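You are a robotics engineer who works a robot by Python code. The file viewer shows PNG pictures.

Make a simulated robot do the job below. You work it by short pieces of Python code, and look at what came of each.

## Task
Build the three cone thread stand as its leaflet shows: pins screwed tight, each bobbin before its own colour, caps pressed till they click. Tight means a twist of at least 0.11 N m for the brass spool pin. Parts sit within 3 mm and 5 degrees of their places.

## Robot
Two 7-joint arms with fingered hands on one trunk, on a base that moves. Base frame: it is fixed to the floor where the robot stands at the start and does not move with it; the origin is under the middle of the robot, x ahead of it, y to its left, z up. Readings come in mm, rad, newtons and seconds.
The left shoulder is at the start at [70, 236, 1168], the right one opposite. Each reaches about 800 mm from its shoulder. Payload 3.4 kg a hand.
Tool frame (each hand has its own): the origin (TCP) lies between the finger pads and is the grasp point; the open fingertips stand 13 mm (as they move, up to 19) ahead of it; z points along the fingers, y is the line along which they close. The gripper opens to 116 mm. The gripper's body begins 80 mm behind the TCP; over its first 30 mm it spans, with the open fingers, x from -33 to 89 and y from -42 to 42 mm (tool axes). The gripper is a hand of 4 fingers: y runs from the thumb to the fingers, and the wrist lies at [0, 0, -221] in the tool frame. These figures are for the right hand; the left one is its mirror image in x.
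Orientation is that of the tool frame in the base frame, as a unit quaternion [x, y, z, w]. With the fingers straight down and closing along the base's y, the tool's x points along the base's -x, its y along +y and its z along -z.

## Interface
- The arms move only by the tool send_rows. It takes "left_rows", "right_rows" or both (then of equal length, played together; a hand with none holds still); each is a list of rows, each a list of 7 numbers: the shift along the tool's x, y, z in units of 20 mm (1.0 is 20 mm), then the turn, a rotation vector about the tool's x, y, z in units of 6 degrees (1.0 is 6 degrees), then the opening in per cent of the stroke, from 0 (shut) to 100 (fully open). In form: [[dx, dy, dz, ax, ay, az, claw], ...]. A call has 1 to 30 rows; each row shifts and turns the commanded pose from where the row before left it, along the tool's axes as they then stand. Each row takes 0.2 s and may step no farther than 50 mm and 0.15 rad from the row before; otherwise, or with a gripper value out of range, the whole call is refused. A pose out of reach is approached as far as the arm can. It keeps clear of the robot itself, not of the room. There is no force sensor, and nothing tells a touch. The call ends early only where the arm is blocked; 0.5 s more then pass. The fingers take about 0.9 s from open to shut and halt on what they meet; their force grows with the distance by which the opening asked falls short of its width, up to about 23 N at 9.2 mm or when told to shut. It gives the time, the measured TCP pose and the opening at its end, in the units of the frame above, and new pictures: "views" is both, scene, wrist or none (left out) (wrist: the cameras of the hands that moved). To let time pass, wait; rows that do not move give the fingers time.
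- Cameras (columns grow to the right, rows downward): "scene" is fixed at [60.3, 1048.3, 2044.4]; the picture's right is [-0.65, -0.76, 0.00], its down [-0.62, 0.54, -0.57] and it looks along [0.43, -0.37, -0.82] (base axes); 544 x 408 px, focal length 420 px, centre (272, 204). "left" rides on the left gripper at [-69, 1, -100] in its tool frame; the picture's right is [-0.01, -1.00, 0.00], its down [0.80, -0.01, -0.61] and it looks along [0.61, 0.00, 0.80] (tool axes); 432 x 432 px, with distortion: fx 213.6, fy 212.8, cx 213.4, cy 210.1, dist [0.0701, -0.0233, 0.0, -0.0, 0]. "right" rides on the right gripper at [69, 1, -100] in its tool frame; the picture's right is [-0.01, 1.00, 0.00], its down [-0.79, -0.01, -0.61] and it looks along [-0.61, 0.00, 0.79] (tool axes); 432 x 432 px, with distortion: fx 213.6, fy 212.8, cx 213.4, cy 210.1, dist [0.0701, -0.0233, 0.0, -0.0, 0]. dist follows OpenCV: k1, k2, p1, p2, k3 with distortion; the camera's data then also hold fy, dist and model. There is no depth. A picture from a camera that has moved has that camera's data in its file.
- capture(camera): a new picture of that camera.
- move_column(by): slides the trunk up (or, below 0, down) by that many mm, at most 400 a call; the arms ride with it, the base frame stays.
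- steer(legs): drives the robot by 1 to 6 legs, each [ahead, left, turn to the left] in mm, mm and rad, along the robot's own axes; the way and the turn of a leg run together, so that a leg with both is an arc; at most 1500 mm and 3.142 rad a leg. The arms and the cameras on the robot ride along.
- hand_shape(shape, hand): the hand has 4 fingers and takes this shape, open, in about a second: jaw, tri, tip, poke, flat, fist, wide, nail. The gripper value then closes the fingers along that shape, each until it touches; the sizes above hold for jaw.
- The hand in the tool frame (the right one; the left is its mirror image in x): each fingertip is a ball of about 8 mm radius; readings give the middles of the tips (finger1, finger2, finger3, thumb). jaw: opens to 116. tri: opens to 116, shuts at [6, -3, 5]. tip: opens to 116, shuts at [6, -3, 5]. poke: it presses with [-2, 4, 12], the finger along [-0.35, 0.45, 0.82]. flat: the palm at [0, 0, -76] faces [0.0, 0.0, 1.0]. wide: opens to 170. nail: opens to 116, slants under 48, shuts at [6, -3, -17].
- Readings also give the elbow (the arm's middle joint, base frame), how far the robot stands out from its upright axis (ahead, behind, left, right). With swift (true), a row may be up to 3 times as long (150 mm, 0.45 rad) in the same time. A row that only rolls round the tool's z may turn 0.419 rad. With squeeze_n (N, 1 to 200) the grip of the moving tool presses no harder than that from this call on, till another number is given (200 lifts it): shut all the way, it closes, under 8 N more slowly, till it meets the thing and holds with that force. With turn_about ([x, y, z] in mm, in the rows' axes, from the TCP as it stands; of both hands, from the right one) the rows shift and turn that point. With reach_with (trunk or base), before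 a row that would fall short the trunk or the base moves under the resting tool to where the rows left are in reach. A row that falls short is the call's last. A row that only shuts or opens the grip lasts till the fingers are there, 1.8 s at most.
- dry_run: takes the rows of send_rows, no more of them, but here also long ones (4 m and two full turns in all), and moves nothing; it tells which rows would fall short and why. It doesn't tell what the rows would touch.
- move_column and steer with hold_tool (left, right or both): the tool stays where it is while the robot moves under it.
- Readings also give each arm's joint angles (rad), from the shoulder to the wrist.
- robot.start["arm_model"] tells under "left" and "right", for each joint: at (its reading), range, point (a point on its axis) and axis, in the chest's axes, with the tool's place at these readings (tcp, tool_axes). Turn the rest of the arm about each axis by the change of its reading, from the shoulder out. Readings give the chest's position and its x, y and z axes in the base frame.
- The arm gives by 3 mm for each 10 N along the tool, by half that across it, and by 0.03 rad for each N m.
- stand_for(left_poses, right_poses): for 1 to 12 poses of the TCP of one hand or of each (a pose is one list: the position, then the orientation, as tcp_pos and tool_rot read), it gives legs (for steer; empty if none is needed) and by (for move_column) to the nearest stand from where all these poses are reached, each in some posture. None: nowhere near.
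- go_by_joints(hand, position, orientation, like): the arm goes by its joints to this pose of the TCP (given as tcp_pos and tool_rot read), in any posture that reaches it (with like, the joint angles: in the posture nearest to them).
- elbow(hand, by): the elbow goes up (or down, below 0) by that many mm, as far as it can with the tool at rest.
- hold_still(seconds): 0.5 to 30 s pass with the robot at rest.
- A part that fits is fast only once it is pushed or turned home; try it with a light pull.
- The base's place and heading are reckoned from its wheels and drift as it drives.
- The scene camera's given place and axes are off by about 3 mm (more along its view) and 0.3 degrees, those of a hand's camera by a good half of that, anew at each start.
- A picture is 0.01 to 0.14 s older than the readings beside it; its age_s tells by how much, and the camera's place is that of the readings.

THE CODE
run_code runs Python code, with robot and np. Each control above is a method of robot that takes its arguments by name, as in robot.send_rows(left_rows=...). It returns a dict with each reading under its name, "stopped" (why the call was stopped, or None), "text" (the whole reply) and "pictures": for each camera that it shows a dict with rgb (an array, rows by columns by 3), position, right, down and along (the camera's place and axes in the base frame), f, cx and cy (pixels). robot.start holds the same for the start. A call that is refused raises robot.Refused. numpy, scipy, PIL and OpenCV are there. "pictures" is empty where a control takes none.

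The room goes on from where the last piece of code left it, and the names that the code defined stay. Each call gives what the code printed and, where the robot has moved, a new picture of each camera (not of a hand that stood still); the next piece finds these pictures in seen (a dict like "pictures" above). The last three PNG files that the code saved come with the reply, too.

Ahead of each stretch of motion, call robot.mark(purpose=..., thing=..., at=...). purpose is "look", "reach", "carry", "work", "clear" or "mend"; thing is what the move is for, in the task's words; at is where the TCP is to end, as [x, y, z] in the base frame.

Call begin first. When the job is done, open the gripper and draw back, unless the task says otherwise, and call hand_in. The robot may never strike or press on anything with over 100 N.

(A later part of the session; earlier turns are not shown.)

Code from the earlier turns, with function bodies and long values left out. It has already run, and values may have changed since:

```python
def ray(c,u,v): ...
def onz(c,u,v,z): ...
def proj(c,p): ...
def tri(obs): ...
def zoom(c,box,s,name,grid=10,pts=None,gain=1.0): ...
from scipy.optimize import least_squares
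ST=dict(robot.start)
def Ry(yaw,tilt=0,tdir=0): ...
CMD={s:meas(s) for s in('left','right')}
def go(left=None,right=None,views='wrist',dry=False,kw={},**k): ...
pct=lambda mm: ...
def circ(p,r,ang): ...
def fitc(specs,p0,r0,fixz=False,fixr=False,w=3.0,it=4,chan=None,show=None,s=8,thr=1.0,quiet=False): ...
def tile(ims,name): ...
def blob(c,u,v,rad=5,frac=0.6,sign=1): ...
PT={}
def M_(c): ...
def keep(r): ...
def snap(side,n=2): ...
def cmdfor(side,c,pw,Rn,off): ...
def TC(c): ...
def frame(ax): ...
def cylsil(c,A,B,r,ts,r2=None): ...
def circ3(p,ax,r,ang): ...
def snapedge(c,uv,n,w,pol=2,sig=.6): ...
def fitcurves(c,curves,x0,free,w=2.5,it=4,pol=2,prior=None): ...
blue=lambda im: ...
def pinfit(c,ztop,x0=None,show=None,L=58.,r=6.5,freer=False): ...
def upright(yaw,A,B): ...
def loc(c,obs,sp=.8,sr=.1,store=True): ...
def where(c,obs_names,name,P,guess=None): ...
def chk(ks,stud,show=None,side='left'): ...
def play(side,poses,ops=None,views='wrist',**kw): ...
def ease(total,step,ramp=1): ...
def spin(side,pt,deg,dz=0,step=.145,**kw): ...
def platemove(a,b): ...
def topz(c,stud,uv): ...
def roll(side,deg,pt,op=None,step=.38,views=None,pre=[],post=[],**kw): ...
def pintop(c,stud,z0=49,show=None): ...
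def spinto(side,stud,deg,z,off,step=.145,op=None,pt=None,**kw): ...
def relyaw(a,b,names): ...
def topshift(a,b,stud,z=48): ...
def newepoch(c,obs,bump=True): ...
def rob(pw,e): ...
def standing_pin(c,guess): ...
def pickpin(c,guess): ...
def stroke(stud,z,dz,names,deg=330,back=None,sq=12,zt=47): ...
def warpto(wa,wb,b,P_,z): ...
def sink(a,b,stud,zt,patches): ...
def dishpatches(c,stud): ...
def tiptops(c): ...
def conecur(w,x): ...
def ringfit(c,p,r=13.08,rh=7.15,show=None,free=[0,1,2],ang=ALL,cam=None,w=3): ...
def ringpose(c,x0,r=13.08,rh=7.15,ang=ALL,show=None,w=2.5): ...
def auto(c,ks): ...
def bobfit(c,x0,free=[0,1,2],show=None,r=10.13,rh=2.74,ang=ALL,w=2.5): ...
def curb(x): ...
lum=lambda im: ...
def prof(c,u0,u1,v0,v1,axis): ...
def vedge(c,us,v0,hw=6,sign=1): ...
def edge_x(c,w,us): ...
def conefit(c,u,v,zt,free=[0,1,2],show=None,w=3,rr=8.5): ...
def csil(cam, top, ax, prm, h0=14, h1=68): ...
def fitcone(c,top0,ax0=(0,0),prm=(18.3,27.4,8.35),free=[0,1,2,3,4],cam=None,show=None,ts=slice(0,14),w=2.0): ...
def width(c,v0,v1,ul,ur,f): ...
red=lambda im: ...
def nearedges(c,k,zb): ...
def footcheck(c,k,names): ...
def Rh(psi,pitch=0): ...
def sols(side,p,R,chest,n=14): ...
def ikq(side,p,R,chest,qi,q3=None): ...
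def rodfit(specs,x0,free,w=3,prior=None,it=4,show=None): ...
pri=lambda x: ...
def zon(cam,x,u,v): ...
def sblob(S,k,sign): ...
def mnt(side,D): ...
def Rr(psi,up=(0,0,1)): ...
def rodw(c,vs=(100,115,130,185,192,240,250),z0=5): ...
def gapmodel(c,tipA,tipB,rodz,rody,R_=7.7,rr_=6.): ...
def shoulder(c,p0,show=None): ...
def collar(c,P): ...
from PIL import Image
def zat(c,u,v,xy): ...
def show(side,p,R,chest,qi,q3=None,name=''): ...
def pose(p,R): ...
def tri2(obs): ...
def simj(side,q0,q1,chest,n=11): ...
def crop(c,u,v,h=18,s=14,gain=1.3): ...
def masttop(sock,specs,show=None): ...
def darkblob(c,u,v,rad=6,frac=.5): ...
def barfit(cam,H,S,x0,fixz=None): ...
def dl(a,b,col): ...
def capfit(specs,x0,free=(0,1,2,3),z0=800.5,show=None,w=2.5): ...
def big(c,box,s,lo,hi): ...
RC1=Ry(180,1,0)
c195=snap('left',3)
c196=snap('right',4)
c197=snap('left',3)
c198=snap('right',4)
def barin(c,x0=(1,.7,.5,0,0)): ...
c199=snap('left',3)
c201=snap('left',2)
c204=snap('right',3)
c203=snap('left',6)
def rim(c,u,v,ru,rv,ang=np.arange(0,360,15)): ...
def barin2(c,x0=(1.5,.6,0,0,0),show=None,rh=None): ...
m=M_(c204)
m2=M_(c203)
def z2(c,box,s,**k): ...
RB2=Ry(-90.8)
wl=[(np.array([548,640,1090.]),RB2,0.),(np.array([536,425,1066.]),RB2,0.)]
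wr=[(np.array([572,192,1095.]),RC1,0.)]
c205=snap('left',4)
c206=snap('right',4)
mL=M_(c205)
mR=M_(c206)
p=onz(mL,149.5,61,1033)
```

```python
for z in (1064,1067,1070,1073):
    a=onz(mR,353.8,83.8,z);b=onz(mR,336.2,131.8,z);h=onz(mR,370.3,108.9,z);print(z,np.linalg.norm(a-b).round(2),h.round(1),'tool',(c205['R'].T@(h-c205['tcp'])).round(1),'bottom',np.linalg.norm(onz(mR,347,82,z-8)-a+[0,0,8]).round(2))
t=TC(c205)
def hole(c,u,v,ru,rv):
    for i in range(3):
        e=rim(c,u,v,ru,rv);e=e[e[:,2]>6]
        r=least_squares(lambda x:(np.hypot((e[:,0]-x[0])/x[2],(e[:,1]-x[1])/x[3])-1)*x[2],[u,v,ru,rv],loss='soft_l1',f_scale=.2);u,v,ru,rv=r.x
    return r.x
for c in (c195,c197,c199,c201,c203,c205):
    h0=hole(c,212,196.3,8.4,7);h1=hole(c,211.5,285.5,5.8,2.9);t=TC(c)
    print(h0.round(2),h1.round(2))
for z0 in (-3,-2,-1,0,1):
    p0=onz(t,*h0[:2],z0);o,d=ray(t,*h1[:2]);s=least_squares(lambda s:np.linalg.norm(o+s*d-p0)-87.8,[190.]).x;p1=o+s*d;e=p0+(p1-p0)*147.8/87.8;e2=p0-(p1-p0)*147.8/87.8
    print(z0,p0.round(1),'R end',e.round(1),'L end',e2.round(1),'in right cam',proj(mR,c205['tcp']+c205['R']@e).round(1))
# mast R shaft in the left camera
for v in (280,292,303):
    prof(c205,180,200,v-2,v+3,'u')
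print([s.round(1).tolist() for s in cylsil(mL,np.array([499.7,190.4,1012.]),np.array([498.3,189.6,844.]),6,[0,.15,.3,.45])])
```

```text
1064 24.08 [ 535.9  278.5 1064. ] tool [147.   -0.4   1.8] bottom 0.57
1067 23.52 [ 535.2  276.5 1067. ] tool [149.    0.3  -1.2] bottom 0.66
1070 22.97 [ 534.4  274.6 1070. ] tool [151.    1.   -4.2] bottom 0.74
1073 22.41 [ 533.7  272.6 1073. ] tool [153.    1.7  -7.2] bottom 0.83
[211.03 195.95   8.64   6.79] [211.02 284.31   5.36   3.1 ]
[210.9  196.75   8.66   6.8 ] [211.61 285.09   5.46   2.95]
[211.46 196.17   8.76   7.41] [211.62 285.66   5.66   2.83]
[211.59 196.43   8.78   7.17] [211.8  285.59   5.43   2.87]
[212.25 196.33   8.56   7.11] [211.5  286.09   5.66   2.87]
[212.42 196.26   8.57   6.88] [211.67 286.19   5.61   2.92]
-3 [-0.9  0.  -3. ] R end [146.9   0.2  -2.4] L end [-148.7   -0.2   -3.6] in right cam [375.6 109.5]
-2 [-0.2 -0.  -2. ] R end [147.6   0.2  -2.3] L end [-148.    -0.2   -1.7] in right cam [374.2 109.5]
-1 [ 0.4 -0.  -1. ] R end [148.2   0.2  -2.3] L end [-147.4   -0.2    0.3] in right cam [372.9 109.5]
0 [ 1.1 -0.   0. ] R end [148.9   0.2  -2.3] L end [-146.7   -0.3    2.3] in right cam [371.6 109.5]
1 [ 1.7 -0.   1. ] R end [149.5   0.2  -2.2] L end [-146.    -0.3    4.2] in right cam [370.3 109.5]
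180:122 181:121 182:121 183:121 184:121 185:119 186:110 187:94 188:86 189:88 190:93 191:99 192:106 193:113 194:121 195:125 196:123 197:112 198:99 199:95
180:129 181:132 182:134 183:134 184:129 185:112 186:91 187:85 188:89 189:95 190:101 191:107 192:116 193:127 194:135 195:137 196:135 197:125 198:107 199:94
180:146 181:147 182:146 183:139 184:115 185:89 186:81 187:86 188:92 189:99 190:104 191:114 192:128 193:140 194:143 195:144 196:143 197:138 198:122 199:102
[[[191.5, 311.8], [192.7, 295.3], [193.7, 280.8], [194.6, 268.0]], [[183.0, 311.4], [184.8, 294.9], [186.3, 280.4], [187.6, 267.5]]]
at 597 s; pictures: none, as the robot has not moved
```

```python
TLp=np.array([505.3,486.3,1033]);TRp=np.array([499.8,190.4,1033])
RB3=Ry(-91.0)
tg=(TLp+TRp)/2-RB3@np.array([0.7,0,0]);tg[2]=1047
cmd=CMD['left'][0]+tg-c205['tcp'];print(tg,cmd)
r=go(left=[(cmd+[6,14,8],RB3,0.),(cmd,RB3,0.)],v=14,blend=15)
c207=snap('left',4);c208=snap('right',4)
print(hole(c207,212,196.3,8.4,7),hole(c207,211.5,285.5,5.8,2.9))
zoom(c208,(165,0,265,75),10,'a.png',gain=1.2)
```

```text
[ 502.56  339.05 1047.  ] [ 501.01  338.55 1047.98]
left tcp [ 502.   338.6 1046.6] meas-cmd [ 0.99  0.05 -1.38] rot err deg [0.0, 0.0, -0.13] grip 18.6 q [1.59, 0.16, -1.78, 1.78, -1.6, 1.36, 1.61] elbow [488.3, 640.3, 1333.0]
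[213.35 194.69   7.37   8.85] [211.68 286.17   5.57   2.93]
at 599 s; pictures: scene, left, a.png
```

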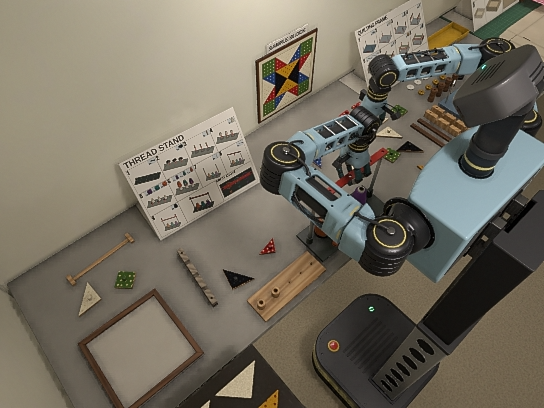

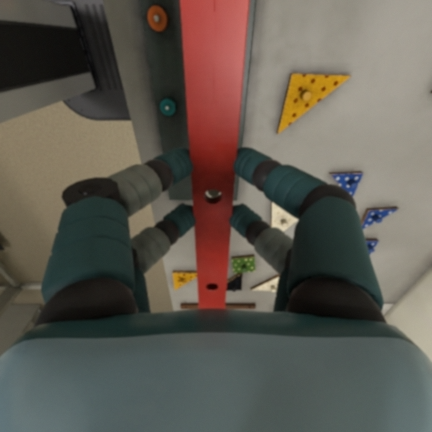

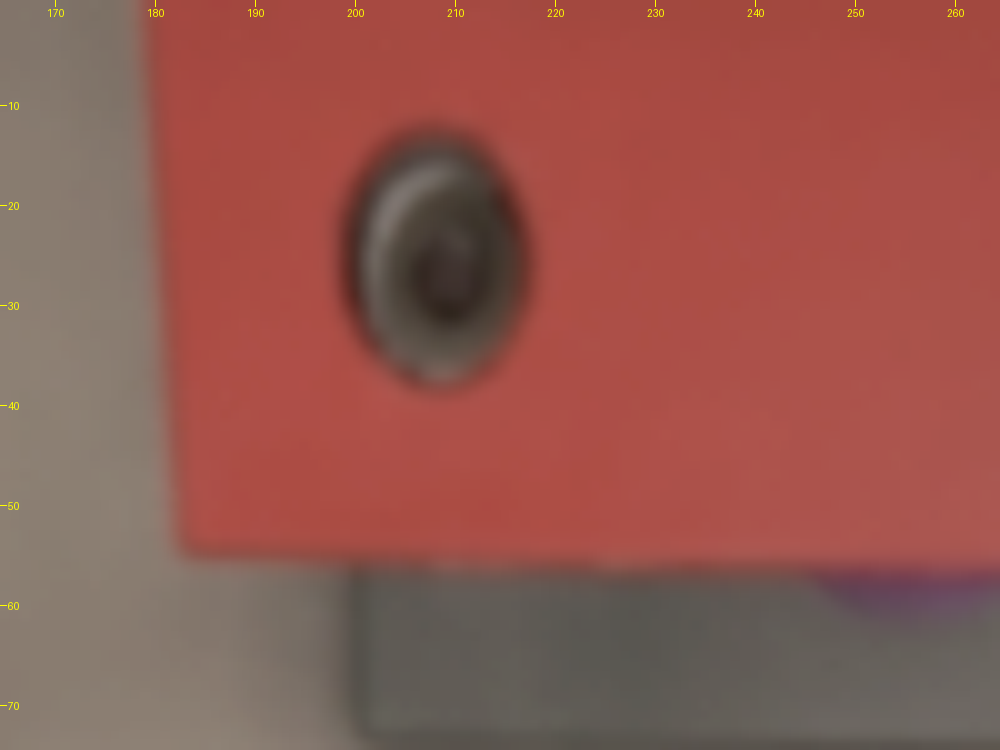

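```python
mR=M_(c208);print(c208['tcp']-c206['tcp'])
hR=onz(mR,208.2,25.3,1046.5);tR=onz(mR,209.2,26.3,1033);print(hR,tR,'r',np.linalg.norm(onz(mR,198.5,25.3,1046.5)-onz(mR,217.9,25.3,1046.5))/2)
e=(tR-hR)*[1,1,0];print(e)
robot.mark(purpose='work',thing='guide bar',at=[502.5,339.,1019.])
p0=CMD['left'][0]
play('left',[(p0+e*.8+[0,0,-2.5],RB3),(p0+e+[0,0,-5.5],RB3),(p0+e+[0,0,-8.5],RB3),(p0+e+[0,0,-11],RB3),(p0+e+[0,0,-13],RB3)],ops=[0]*5)
c209=snap('left',4);c210=snap('right',4)
print(hole(c209,211.5,285.5,5.8,2.9));print(ST['left_fingertips'])
zoom(c210,(165,0,265,75),10,'a.png',gain=1.2)
```

```text
[-0.4  -0.49  0.15]
[ 499.24  189.91 1046.5 ] [ 499.31  190.24 1033.  ] r 4.936739179951178
[ 0.07  0.33 -0.  ]
left tcp [ 503.4  340.7 1033.9] meas-cmd [ 2.31  1.82 -1.08] rot err deg [0.0, 0.0, -0.13] grip 18.6 q [1.57, 0.15, -1.8, 1.78, -1.62, 1.34, 1.61] elbow [488.1, 638.4, 1326.7]
[211.63 286.16   5.56   2.89]
[[-19.7, 17.0, 4.2], [18.8, 17.1, 4.2], [19.3, -17.2, 3.1], [-19.2, -16.3, 4.7]]
at 600 s; pictures: scene, left, a.png
```

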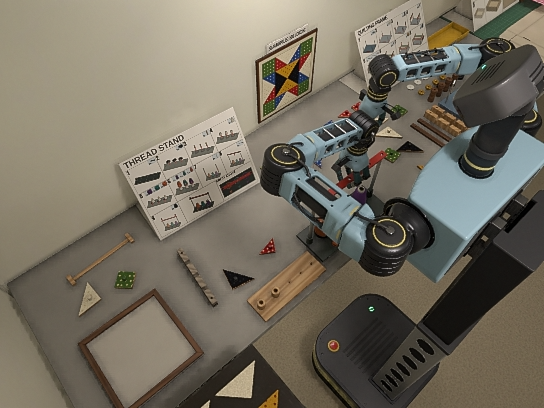

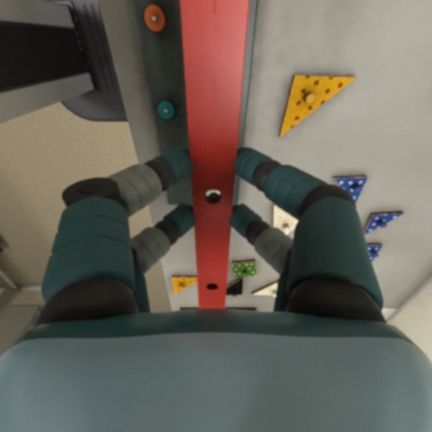

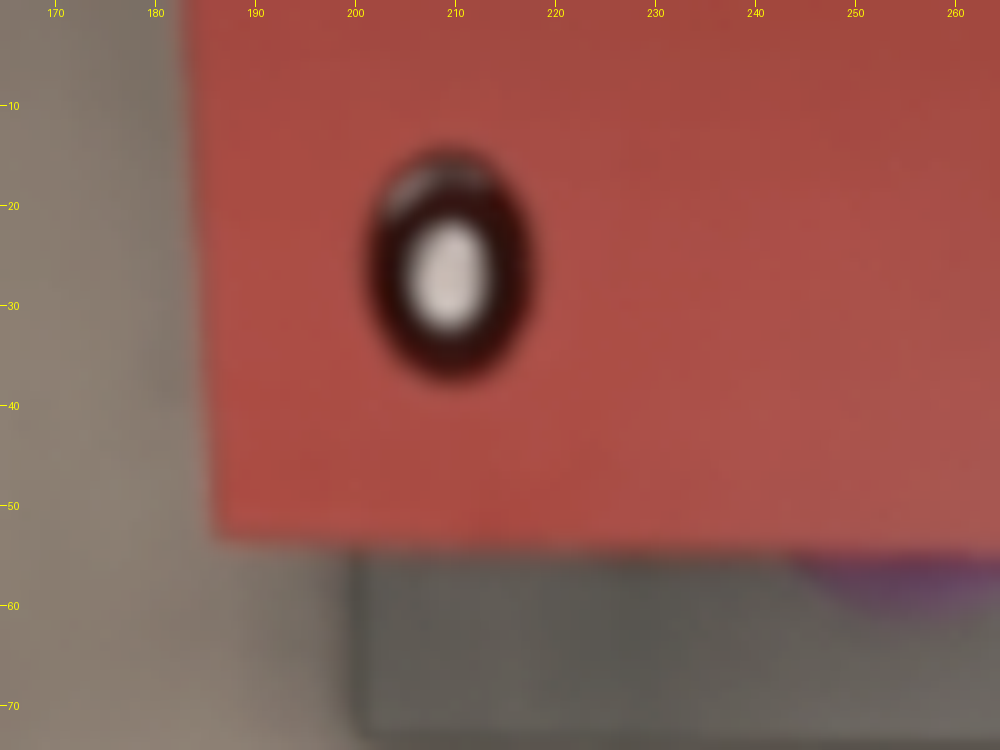

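```python
p0=CMD['left'][0];e=np.array([-.4,-.5,0])
play('left',[(p0+e*min(1,(k+1)/2)+[0,0,-z],RB3) for k,z in enumerate((2.5,6,9.5,12.5,14.5,16))],ops=[0]*6)
c211=snap('left',4);c212=snap('right',4)
print(hole(c211,211.5,285.5,5.8,2.9));print(ST['left_fingertips'])
zoom(c212,(165,0,265,75),10,'a.png',gain=1.2);Image.fromarray(c212['rgb']).resize((864,864),Image.BICUBIC).save('b.png')
```

```text
left tcp [ 501.6  339.  1021.5] meas-cmd [0.91 0.62 2.52] rot err deg [-0.0, -0.16, -0.13] grip 18.9 q [1.55, 0.14, -1.83, 1.76, -1.64, 1.32, 1.61] elbow [489.3, 633.9, 1319.7]
[211.67 285.54   5.47   2.75]
[[-19.7, 17.0, 4.2], [18.8, 17.1, 4.2], [19.3, -17.2, 3.1], [-19.2, -16.3, 4.7]]
at 602 s; pictures: scene, left, a.png, b.png
```

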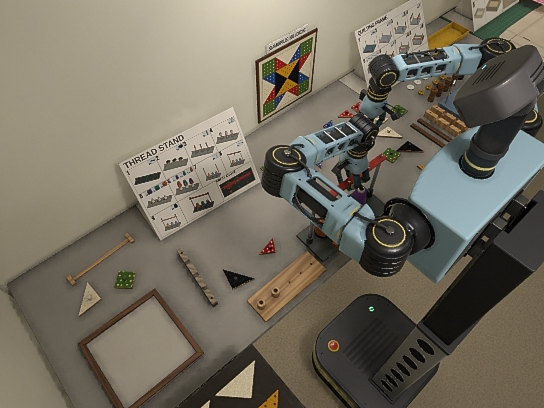

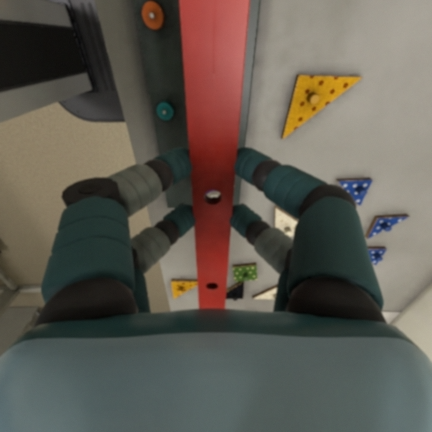

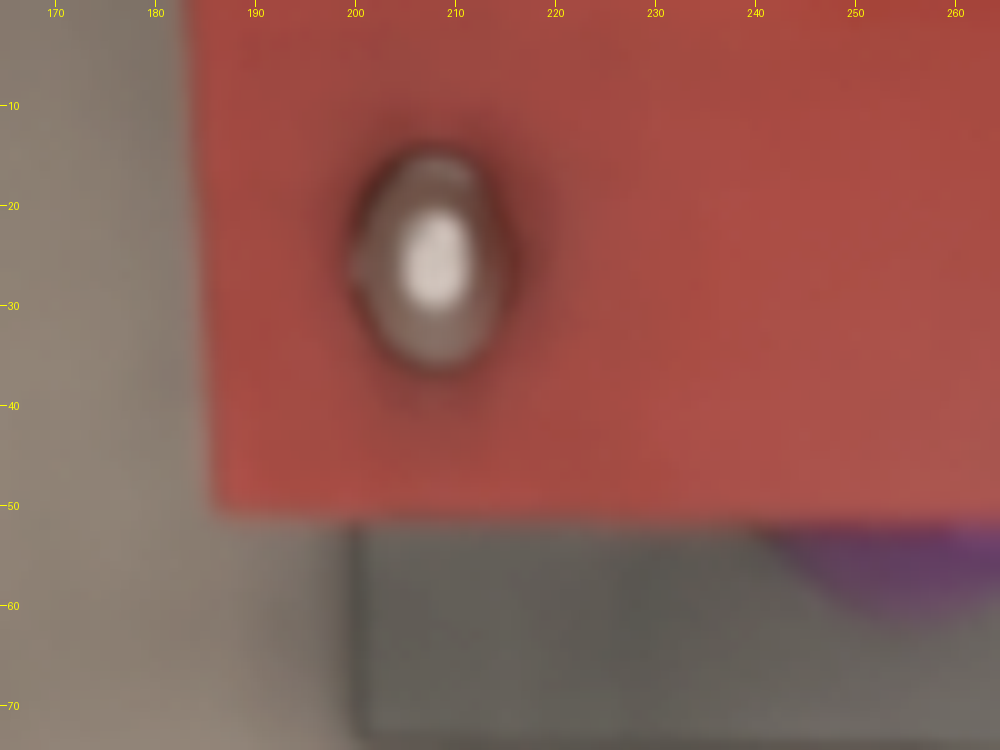

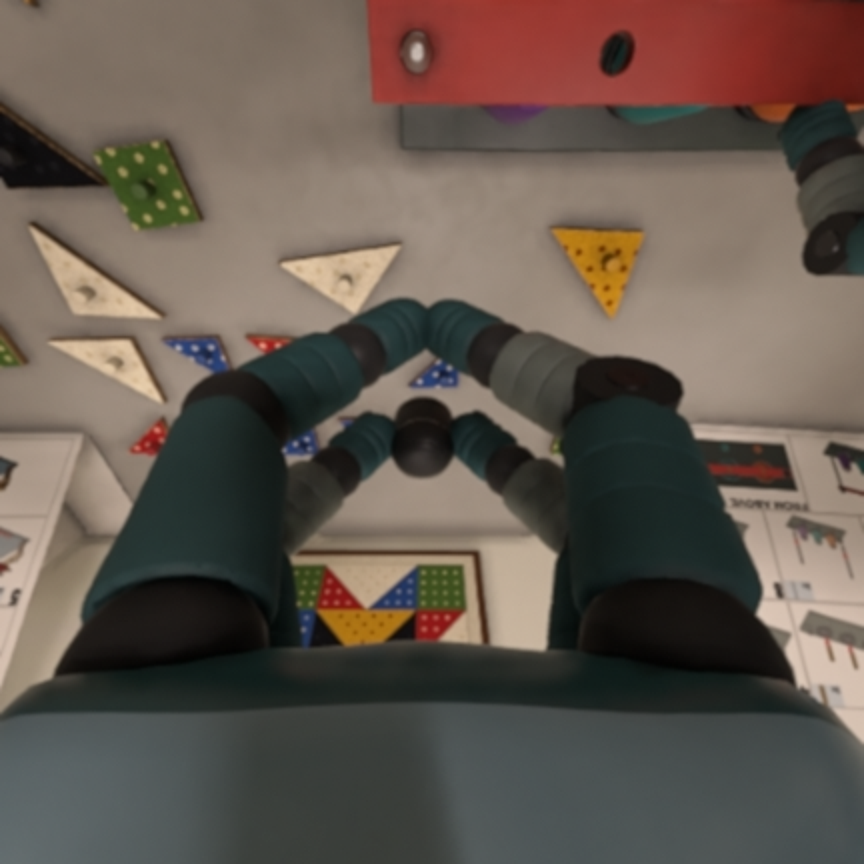

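```python
mR=M_(c212);g=darkblob(c212,308.7,26,12)
for z in (1018,1020.5,1023):
    print(z,np.linalg.norm(onz(mR,207.8,25.5,z)-onz(mR,*g,z)).round(2),onz(mR,207.8,25.5,z).round(1),onz(mR,186,50.8,z).round(1))
mR0=M_(c208);print(onz(mR0,182.6,55,1046.5))
# where the left hand waits: clear of the right hand at the left mast, camera toward that mast
PW=np.array([500,690,1085.])
p0=CMD['left'][0]
wl=[(p0+[0,0,50],RB3,pct(40)),(p0+[0,90,70],RB3,pct(40)),(PW,RB3,pct(40))]
RC2=Ry(180,1,0)
wr=[(np.array([560,260,1092.]),RC2,0.),(np.array([490,486,1068.]),RC2,0.)]
go(left=wl,right=wr,dry=True,v=25)
```

```text
1018 61.24 [ 497.5  190.3 1018. ] [ 509.5  175.9 1018. ]
1020.5 60.37 [ 497.6  190.3 1020.5] [ 509.4  176.1 1020.5]
1023 59.5 [ 497.7  190.4 1023. ] [ 509.3  176.3 1023. ]
[ 511.09  175.66 1046.5 ]
18 rows
every row is in reach
left fingertips at the last pose, as now bent (base frame): [[484.0, 710.0, 1079.0], [483.0, 672.0, 1079.0], [517.0, 672.0, 1079.0], [518.0, 710.0, 1078.0]]
right fingertips at the last pose, as now bent (base frame): [[471.0, 492.0, 1063.0], [509.0, 500.0, 1064.0], [509.0, 469.0, 1064.0], [471.0, 480.0, 1063.0]]
at 602 s; pictures: scene
```

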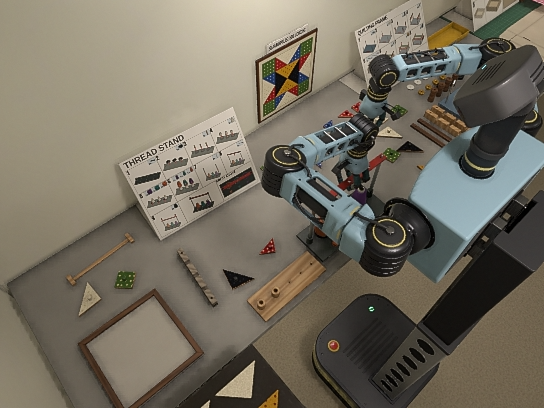

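```python
PW=np.array([485,655,1110.])
robot.mark(purpose='clear',thing='guide bar',at=[float(x) for x in PW])
p0=CMD['left'][0]
play('left',[(p0+[0,0,2],RB3),(p0+[0,0,2.5],RB3),(p0+[0,0,3],RB3)],ops=[pct(28),pct(38),pct(42)],views=None)
p0=CMD['left'][0]
r=go(left=[(p0+[0,0,45],RB3,pct(44)),(p0+[-3,70,75],RB3,pct(46)),(PW,RB3,pct(50))],v=28,blend=30,views=None)
robot.mark(purpose='carry',thing='cap',at=[486.,486.,1036.])
r=go(right=[(np.array([530,350,1088.]),RC2,0.),(np.array([486,486,1066.]),RC2,0.)],v=25)
c213=snap('left',4);c214=snap('right',4);print(ST['right_fingertips'])
zoom(c214,(165,140,265,250),8,'a.png',gain=1.3);zoom(c213,(170,200,270,310),8,'b.png',gain=1.3)
```

```text
left tcp [ 501.8  339.2 1020.6] meas-cmd [ 1.11  0.82 -1.38] rot err deg [0.0, 0.0, -0.13] grip 41.8 q [1.55, 0.14, -1.83, 1.76, -1.65, 1.32, 1.61] elbow [489.3, 633.9, 1319.7]
left tcp [ 486.6  656.9 1109.3] meas-cmd [ 1.6  1.9 -0.7] rot err deg [-0.08, -0.08, -0.13] grip 49.2 q [1.73, 1.4, -1.75, 2.37, -1.57, 1.54, 0.94] elbow [287.8, 890.1, 1341.0]
right tcp [ 486.4  485.3 1065.6] meas-cmd [ 0.4 -0.7 -0.4] rot err deg [-0.12, -0.03, 0.23] grip 4.0 q [1.45, 0.0, -1.61, 1.68, 1.43, -1.54, 0.1] elbow [482.5, 179.1, 1301.8]
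[[19.0, 5.0, 4.3], [-18.5, 14.3, 4.4], [-19.4, -17.1, 3.6], [19.0, -6.2, 4.8]]
at 611 s; pictures: scene, right, left, a.png, b.png
```

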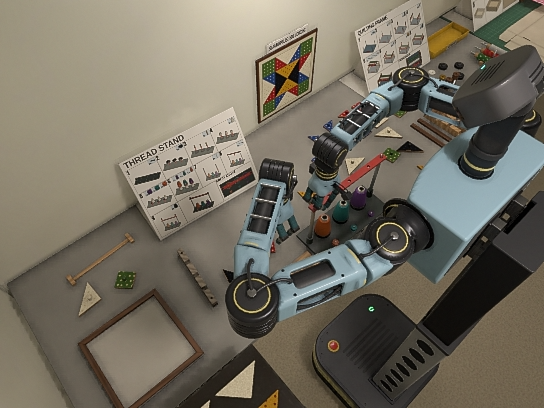

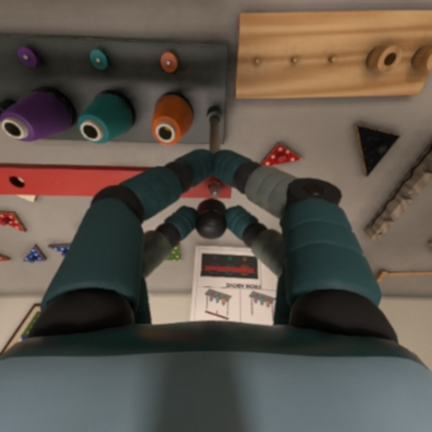

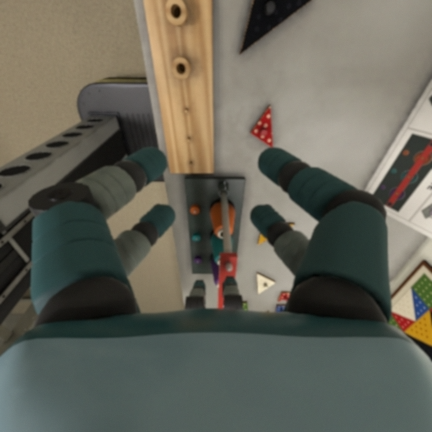

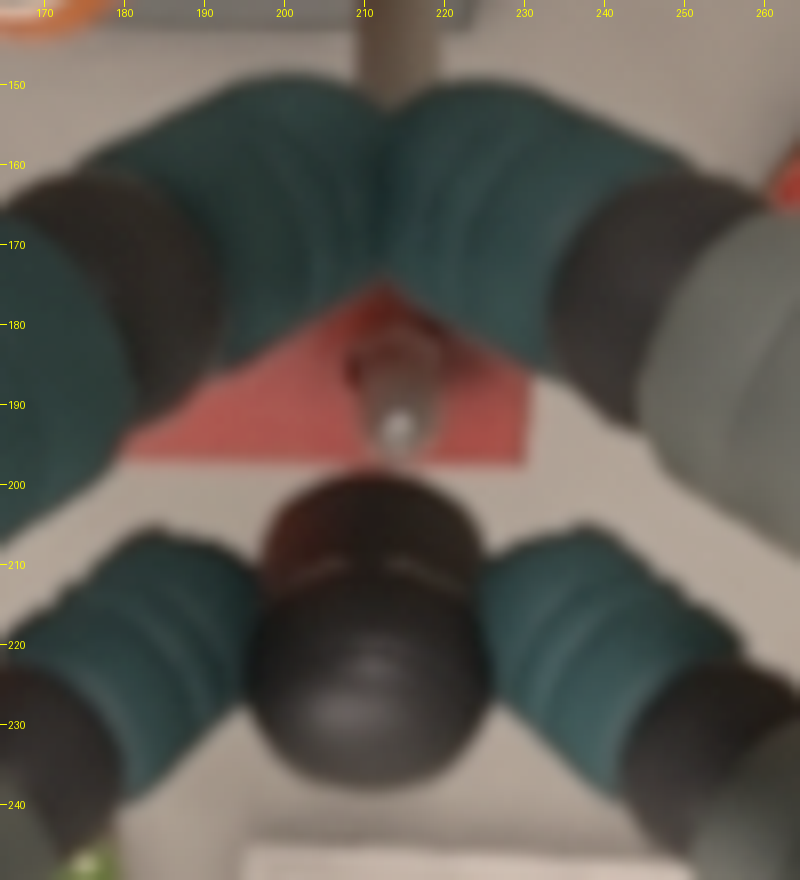

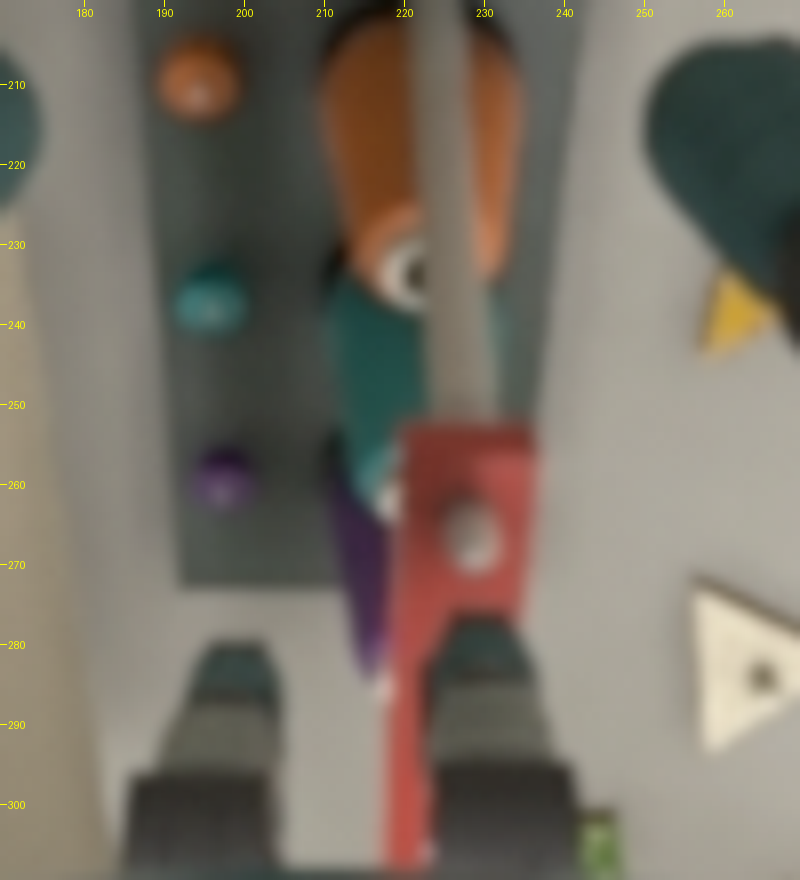

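```python
mR=M_(c214);mL=M_(c213);t=TC(c214)
tipR=onz(mR,214.3,193.3,1033);tipL=onz(mL,228.9,268.4,1033);print(tipR,tipL,tri([(mR,214.3,193.3),(mL,228.9,268.4)]))
def capin(c,z=13.7,x0=(-19.9,-1.3)):
    t=TC(c);x=fitc([(t,np.arange(-60,61,6),1)],[x0[0],x0[1],z],9.6,fixz=True,fixr=True,w=2.5);return x[:3]
for c in (c196,c198,c214):
    for z in (14.55,13): capin(c,z)
for c in (c196,c198,c214):
    prof(c,208,215,193,214,'v');prof(c,208,215,233,242,'v')
print('bar corner',onz(mR,230,197.5,1021.3))
```

```text
[ 505.7   486.15 1033.  ] [ 505.65  490.36 1033.  ] (array([ 506.51,  486.4 , 1030.56]), [0.7, 0.7])
circle [-18.87, 0.39, 14.55, 9.6] rms px 0.08 n 21
circle [-17.86, 0.4, 13.0, 9.6] rms px 0.06 n 21
circle [-19.77, -1.2, 14.55, 9.6] rms px 0.09 n 21
circle [-18.76, -1.16, 13.0, 9.6] rms px 0.08 n 21
circle [-20.36, -1.29, 14.55, 9.6] rms px 0.12 n 21
circle [-19.33, -1.25, 13.0, 9.6] rms px 0.11 n 21
193:58 194:56 195:54 196:48 197:32 198:16 199:13 200:13 201:14 202:15 203:16 204:17 205:18 206:19 207:25 208:31 209:28 210:24 211:24 212:26 213:27
233:24 234:25 235:31 236:48 237:66 238:76 239:77 240:75 241:74
193:54 194:52 195:52 196:51 197:45 198:31 199:18 200:15 201:16 202:17 203:18 204:19 205:20 206:20 207:22 208:26 209:30 210:28 211:25 212:26 213:28
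233:24 234:24 235:25 236:26 237:37 238:56 239:71 240:75 241:75
193:87 194:88 195:89 196:89 197:84 198:68 199:40 200:20 201:17 202:17 203:17 204:16 205:16 206:16 207:16 208:16 209:18 210:21 211:18 212:16 213:17
233:51 234:51 235:51 236:51 237:56 238:75 239:102 240:116 241:114
bar corner [ 517.8   499.03 1021.3 ]
at 611 s; pictures: none, as the robot has not moved
```

```python
CF=np.array([-19.9,-1.3,13.8])
tg=np.array([505.7,486.2,1035.5])-c214['R']@CF;cmd=CMD['right'][0]+tg-c214['tcp'];print(tg,cmd)
r=go(right=[(cmd+[0,0,6],RC2,0.),(cmd,RC2,0.)],v=8)
c215=snap('left',4);c216=snap('right',4)
mR=M_(c216);mL=M_(c215);foot=c216['tcp']+c216['R']@CF;print('foot',foot)
zoom(c216,(165,140,265,250),8,'a.png',gain=1.3,pts=np.r_[proj(mR,circ([505.7,486.2,1021.3],4.9,np.arange(0,360,30))),[proj(mR,np.array([517.8,499.03,1021.3]))]]);zoom(c215,(200,240,260,310),12,'b.png',gain=1.3)
prof(c216,200,230,122,128,'u');prof(c214,200,230,130,136,'u')
print([s.round(1).tolist() for s in cylsil(mR,np.array([505.7,486.2,1012.]),np.array([504,486.2,844.]),6,[.3,.5,.7])])
print([s.round(1).tolist() for s in cylsil(M_(c214),np.array([505.7,486.2,1012.]),np.array([504,486.2,844.]),6,[.3,.5,.7])])
```

```text
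[ 485.55  487.45 1048.94] [ 485.07  488.27 1049.37]
right tcp [ 484.4  488.7 1049.1] meas-cmd [-0.67  0.43 -0.27] rot err deg [-0.12, -0.03, 0.23] grip 4.0 q [1.43, -0.01, -1.64, 1.66, 1.4, -1.52, 0.1] elbow [485.5, 182.2, 1292.8]
foot [ 505.03  487.38 1036.38]
200:89 201:89 202:89 203:89 204:89 205:90 206:86 207:72 208:47 209:34 210:34 211:36 212:38 213:40 214:42 215:45 216:45 217:51 218:66 219:75 220:77 221:76 222:70 223:59 224:68 225:80 226:87 227:94 228:101 229:106
200:89 201:89 202:89 203:89 204:89 205:90 206:89 207:89 208:86 209:74 210:54 211:42 212:42 213:45 214:48 215:53 216:59 217:65 218:71 219:79 220:83 221:83 222:81 223:74 224:67 225:72 226:81 227:91 228:98 229:105
[[[216.9, 161.2], [216.5, 146.9], [216.2, 135.4]], [[204.2, 160.9], [205.3, 146.6], [206.1, 135.1]]]
[[[220.2, 152.5], [219.5, 139.7], [218.9, 129.4]], [[208.2, 152.6], [208.7, 139.8], [209.2, 129.5]]]
at 613 s; pictures: scene, right, a.png, b.png
```

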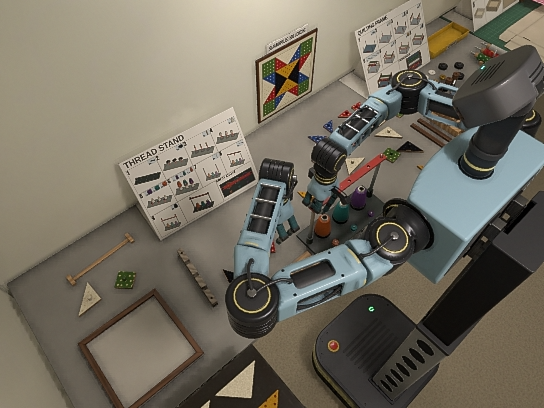

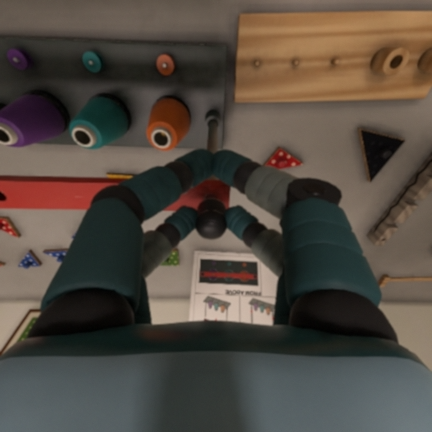

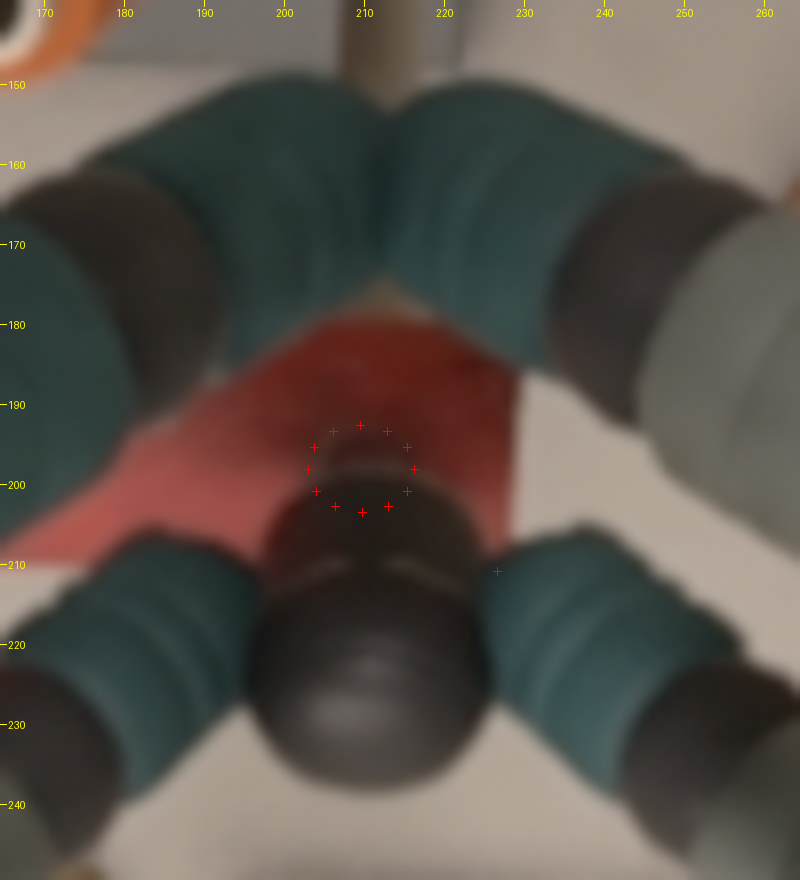

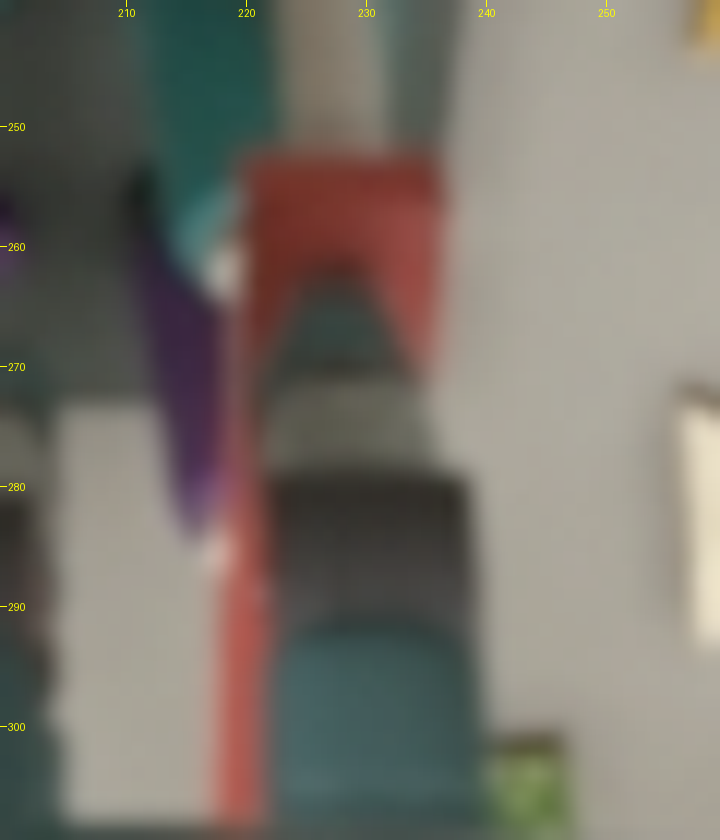

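```python
robot.mark(purpose='work',thing='cap',at=[485.,488.,1034.])
p0=CMD['right'][0];e=np.array([.3,-.4,0])
play('right',[(p0+e+[0,0,-z],RC2) for z in (1.5,3.5,5.5,7.5,9)],ops=[0]*5)
c217=snap('left',4);c218=snap('right',4)
mR=M_(c218);foot=c218['tcp']+c218['R']@CF;print('foot',foot);capin(c218,13.8);print(ST['right_fingertips'])
prof(c218,208,215,193,214,'v');prof(c218,208,215,233,242,'v')
zoom(c218,(165,140,265,250),8,'a.png',gain=1.3)
```

```text
right tcp [ 486.2  487.5 1039.6] meas-cmd [ 0.83 -0.37 -0.77] rot err deg [-0.12, -0.03, 0.23] grip 4.0 q [1.41, -0.01, -1.66, 1.65, 1.38, -1.5, 0.1] elbow [479.8, 182.4, 1288.4]
foot [ 506.28  486.83 1026.13]
circle [-20.41, -1.24, 13.8, 9.6] rms px 0.21 n 21
[[19.0, 5.0, 4.3], [-18.5, 14.3, 4.4], [-19.4, -17.1, 3.6], [19.0, -6.2, 4.8]]
193:20 194:18 195:17 196:16 197:19 198:23 199:20 200:16 201:15 202:15 203:15 204:15 205:15 206:14 207:14 208:14 209:15 210:18 211:15 212:14 213:14
233:47 234:47 235:47 236:47 237:51 238:68 239:99 240:123 241:130
at 614 s; pictures: scene, right, a.png
```

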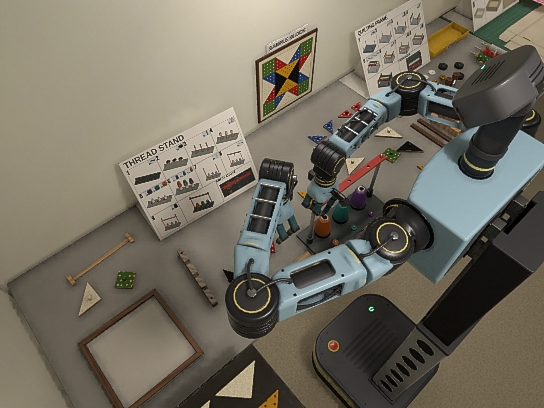

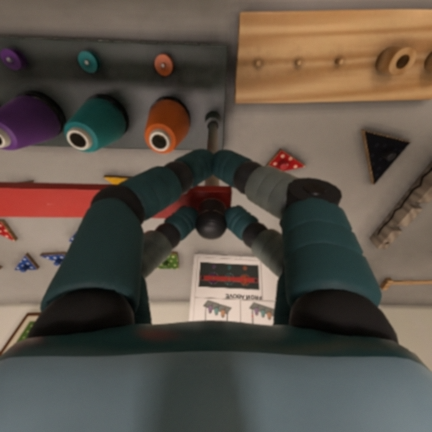

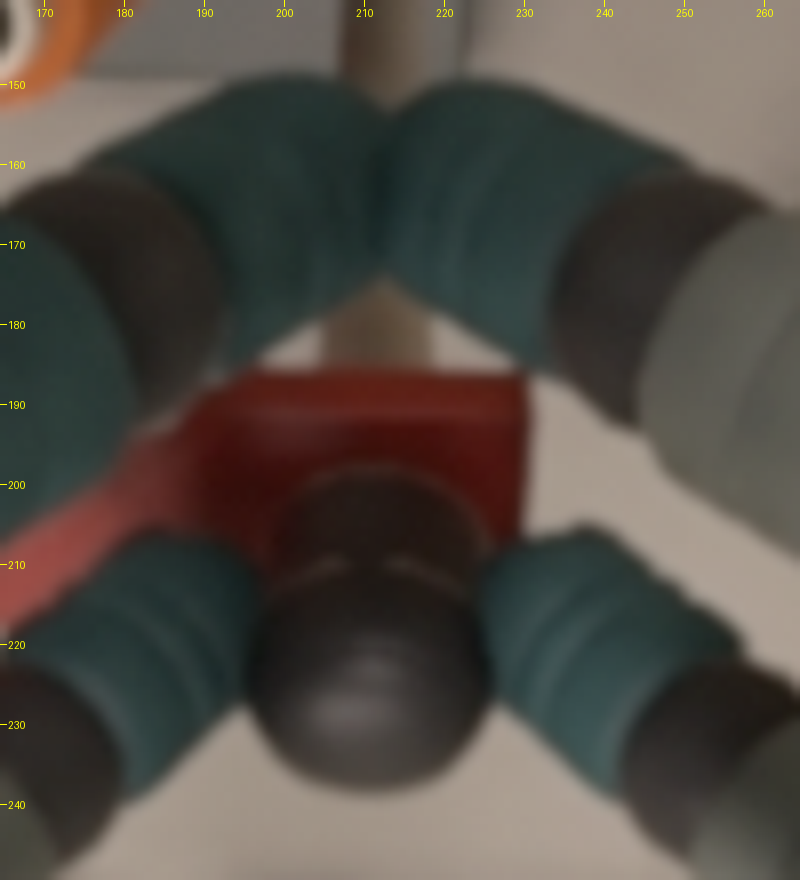

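```python
p0=CMD['right'][0];e=np.array([-.2,0,0])
play('right',[(p0+e+[0,0,-z],RC2) for z in (0,.5,1.5,3,4.5,6,7)],ops=[0]*7,squeeze_n=18)
c219=snap('left',4);c220=snap('right',4)
mR=M_(c220);foot=c220['tcp']+c220['R']@CF;print('foot',foot);print(ST['right_fingertips'])
prof(c220,208,215,186,214,'v');prof(c220,208,215,233,242,'v')
zoom(c220,(165,140,265,250),8,'a.png',gain=1.6)
```

```text
right tcp [ 486.5  487.  1034.8] meas-cmd [ 1.33 -0.87  1.43] rot err deg [-0.12, -0.03, 0.23] grip 5.2 q [1.4, -0.01, -1.67, 1.65, 1.37, -1.49, 0.1] elbow [481.9, 181.9, 1286.7]
foot [ 506.19  486.08 1020.84]
[[19.5, 5.3, 2.9], [-18.5, 12.3, 3.8], [-18.7, -15.5, 4.1], [19.1, -4.2, 2.0]]
186:53 187:53 188:51 189:43 190:35 191:32 192:33 193:33 194:37 195:39 196:30 197:21 198:23 199:24 200:17 201:12 202:12 203:13 204:14 205:15 206:15 207:16 208:16 209:16 210:21 211:27 212:22 213:16
233:54 234:51 235:51 236:50 237:50 238:53 239:69 240:102 241:131
at 616 s; pictures: scene, right, a.png
```

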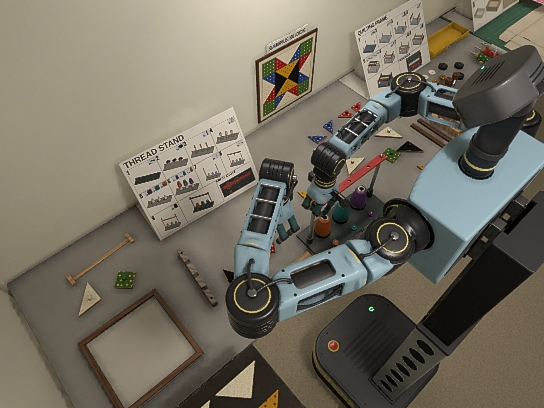

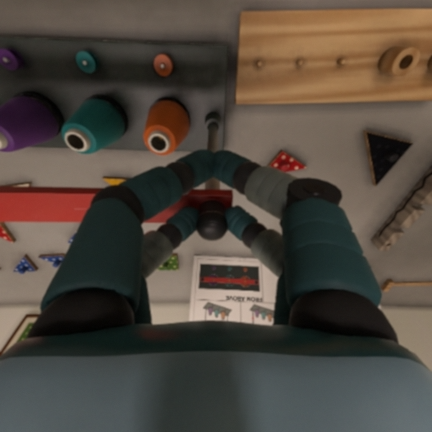

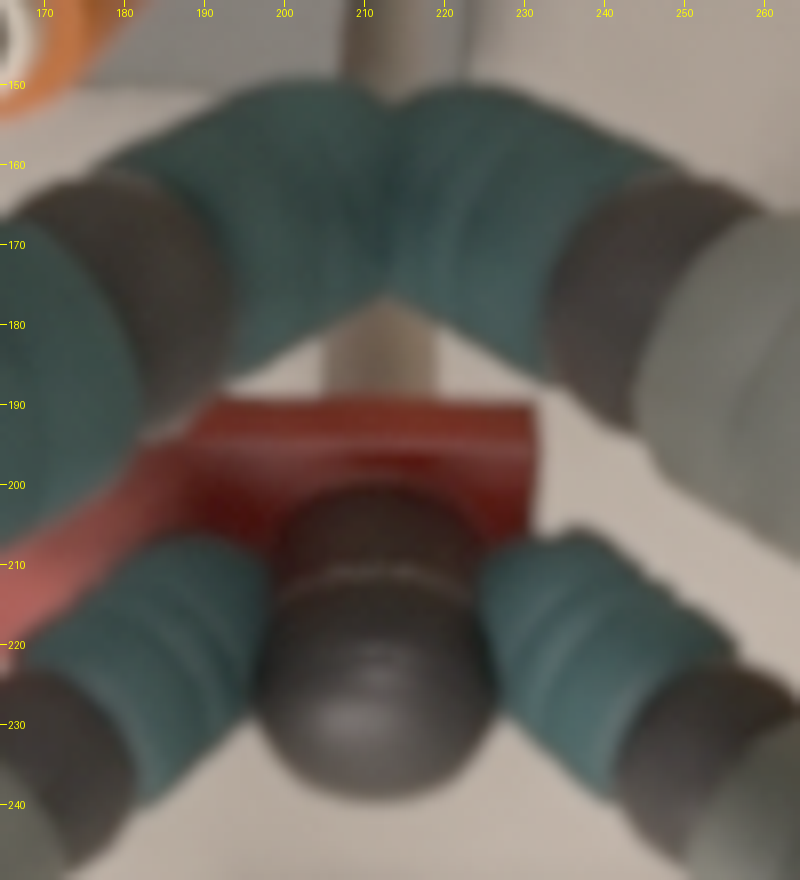

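```python
def capgap(c,tip=(505.7,486.2),zb=1021.3,u=211,dx=0):
    m=M_(c);g=lum(c['rgb'].astype(float))
    print('model v: bar bottom edge %.1f top edge %.1f'%(proj(m,np.array([tip[0]-12,tip[1],zb-8]))[1],proj(m,np.array([tip[0]-12,tip[1],zb]))[1]),'| rim at gap 0,2,4:',[round(proj(m,np.array([tip[0]-9.5,tip[1],zb+k]))[1],1) for k in (0,2,4)],'| ring',[round(proj(m,np.array([tip[0]-9.5,tip[1],zb+k+HR]))[1],1) for k in (0,2,4)])
# ring height from the picture on the table
m=M_(c196);HR=zat(m,213,208.1,[977.89-9.5,251.18])[2]-zat(m,213,196.9,[977.89-9.5,251.18])[2];print(HR)
capgap(c218);capgap(c220)
for c in (c218,c220):
    im=c['rgb'].astype(float)
    print(' '.join(f'{v}:{im[v,207:216,0].mean():.0f}' for v in range(183,215)))
    print(' '.join(f'{v}:{im[v,222:228,0].mean():.0f}' for v in range(183,202)))
```

```text
11.899999999999977
model v: bar bottom edge 184.4 top edge 190.8 | rim at gap 0,2,4: [np.float64(193.9), np.float64(195.6), np.float64(197.4)] | ring [np.float64(204.7), np.float64(206.6), np.float64(208.6)]
model v: bar bottom edge 188.7 top edge 195.4 | rim at gap 0,2,4: [np.float64(198.6), np.float64(200.4), np.float64(202.3)] | ring [np.float64(210.1), np.float64(212.1), np.float64(214.3)]
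183:63 184:65 185:67 186:66 187:66 188:68 189:68 190:70 191:70 192:59 193:48 194:43 195:41 196:38 197:38 198:38 199:31 200:24 201:21 202:20 203:20 204:20 205:20 206:19 207:19 208:19 209:21 210:25 211:21 212:18 213:17 214:17
183:104 184:123 185:122 186:91 187:64 188:63 189:66 190:68 191:68 192:63 193:57 194:55 195:53 196:53 197:51 198:50 199:48 200:47 201:46
183:70 184:68 185:67 186:67 187:68 188:71 189:69 190:67 191:68 192:69 193:69 194:72 195:72 196:59 197:49 198:47 199:44 200:32 201:22 202:19 203:20 204:20 205:21 206:21 207:21 208:21 209:21 210:27 211:33 212:27 213:20 214:19
183:79 184:107 185:131 186:143 187:148 188:144 189:119 190:85 191:66 192:68 193:70 194:73 195:76 196:71 197:62 198:58 199:54 200:51 201:47
at 616 s; pictures: none, as the robot has not moved
```

```python
p0=CMD['right'][0]
play('right',[(p0+[0,0,-z],RC2) for z in (1.5,3,4.5,5)],ops=[0]*4)
c221=snap('left',4);c222=snap('right',4);print(ST['right_fingertips'])
def rows_(c,u0=207,u1=216,v0=183,v1=218):
    im=c['rgb'].astype(float);print(' '.join(f'{v}:{im[v,u0:u1,0].mean():.0f}' for v in range(v0,v1)))
capgap(c222);rows_(c222);rows_(c222,222,228,183,202);rows_(c222,207,216,234,245)
zoom(c222,(165,140,265,250),8,'a.png',gain=1.6)
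```

```text
right tcp [ 485.4  488.5 1033.8] meas-cmd [0.23 0.63 5.43] rot err deg [-0.23, -0.38, 0.11] grip 5.2 q [1.4, -0.02, -1.67, 1.64, 1.37, -1.49, 0.1] elbow [482.6, 183.2, 1286.1]
[[19.5, 5.3, 2.9], [-18.5, 12.3, 3.8], [-18.8, -15.0, 2.8], [19.1, -4.2, 2.0]]
model v: bar bottom edge 189.2 top edge 196.1 | rim at gap 0,2,4: [np.float64(199.3), np.float64(201.1), np.float64(203.0)] | ring [np.float64(210.9), np.float64(213.0), np.float64(215.2)]
183:67 184:66 185:65 186:64 187:64 188:67 189:70 190:67 191:66 192:69 193:69 194:68 195:65 196:59 197:51 198:46 199:44 200:37 201:25 202:19 203:17 204:18 205:19 206:19 207:20 208:20 209:19 210:20 211:22 212:23 213:20 214:18 215:17 216:17 217:17
183:76 184:103 185:125 186:137 187:141 188:141 189:128 190:93 191:65 192:65 193:68 194:67 195:68 196:69 197:62 198:55 199:54 200:51 201:48
234:55 235:53 236:52 237:52 238:53 239:61 240:85 241:118 242:139 243:145 244:145
at 617 s; pictures: scene, a.png
```

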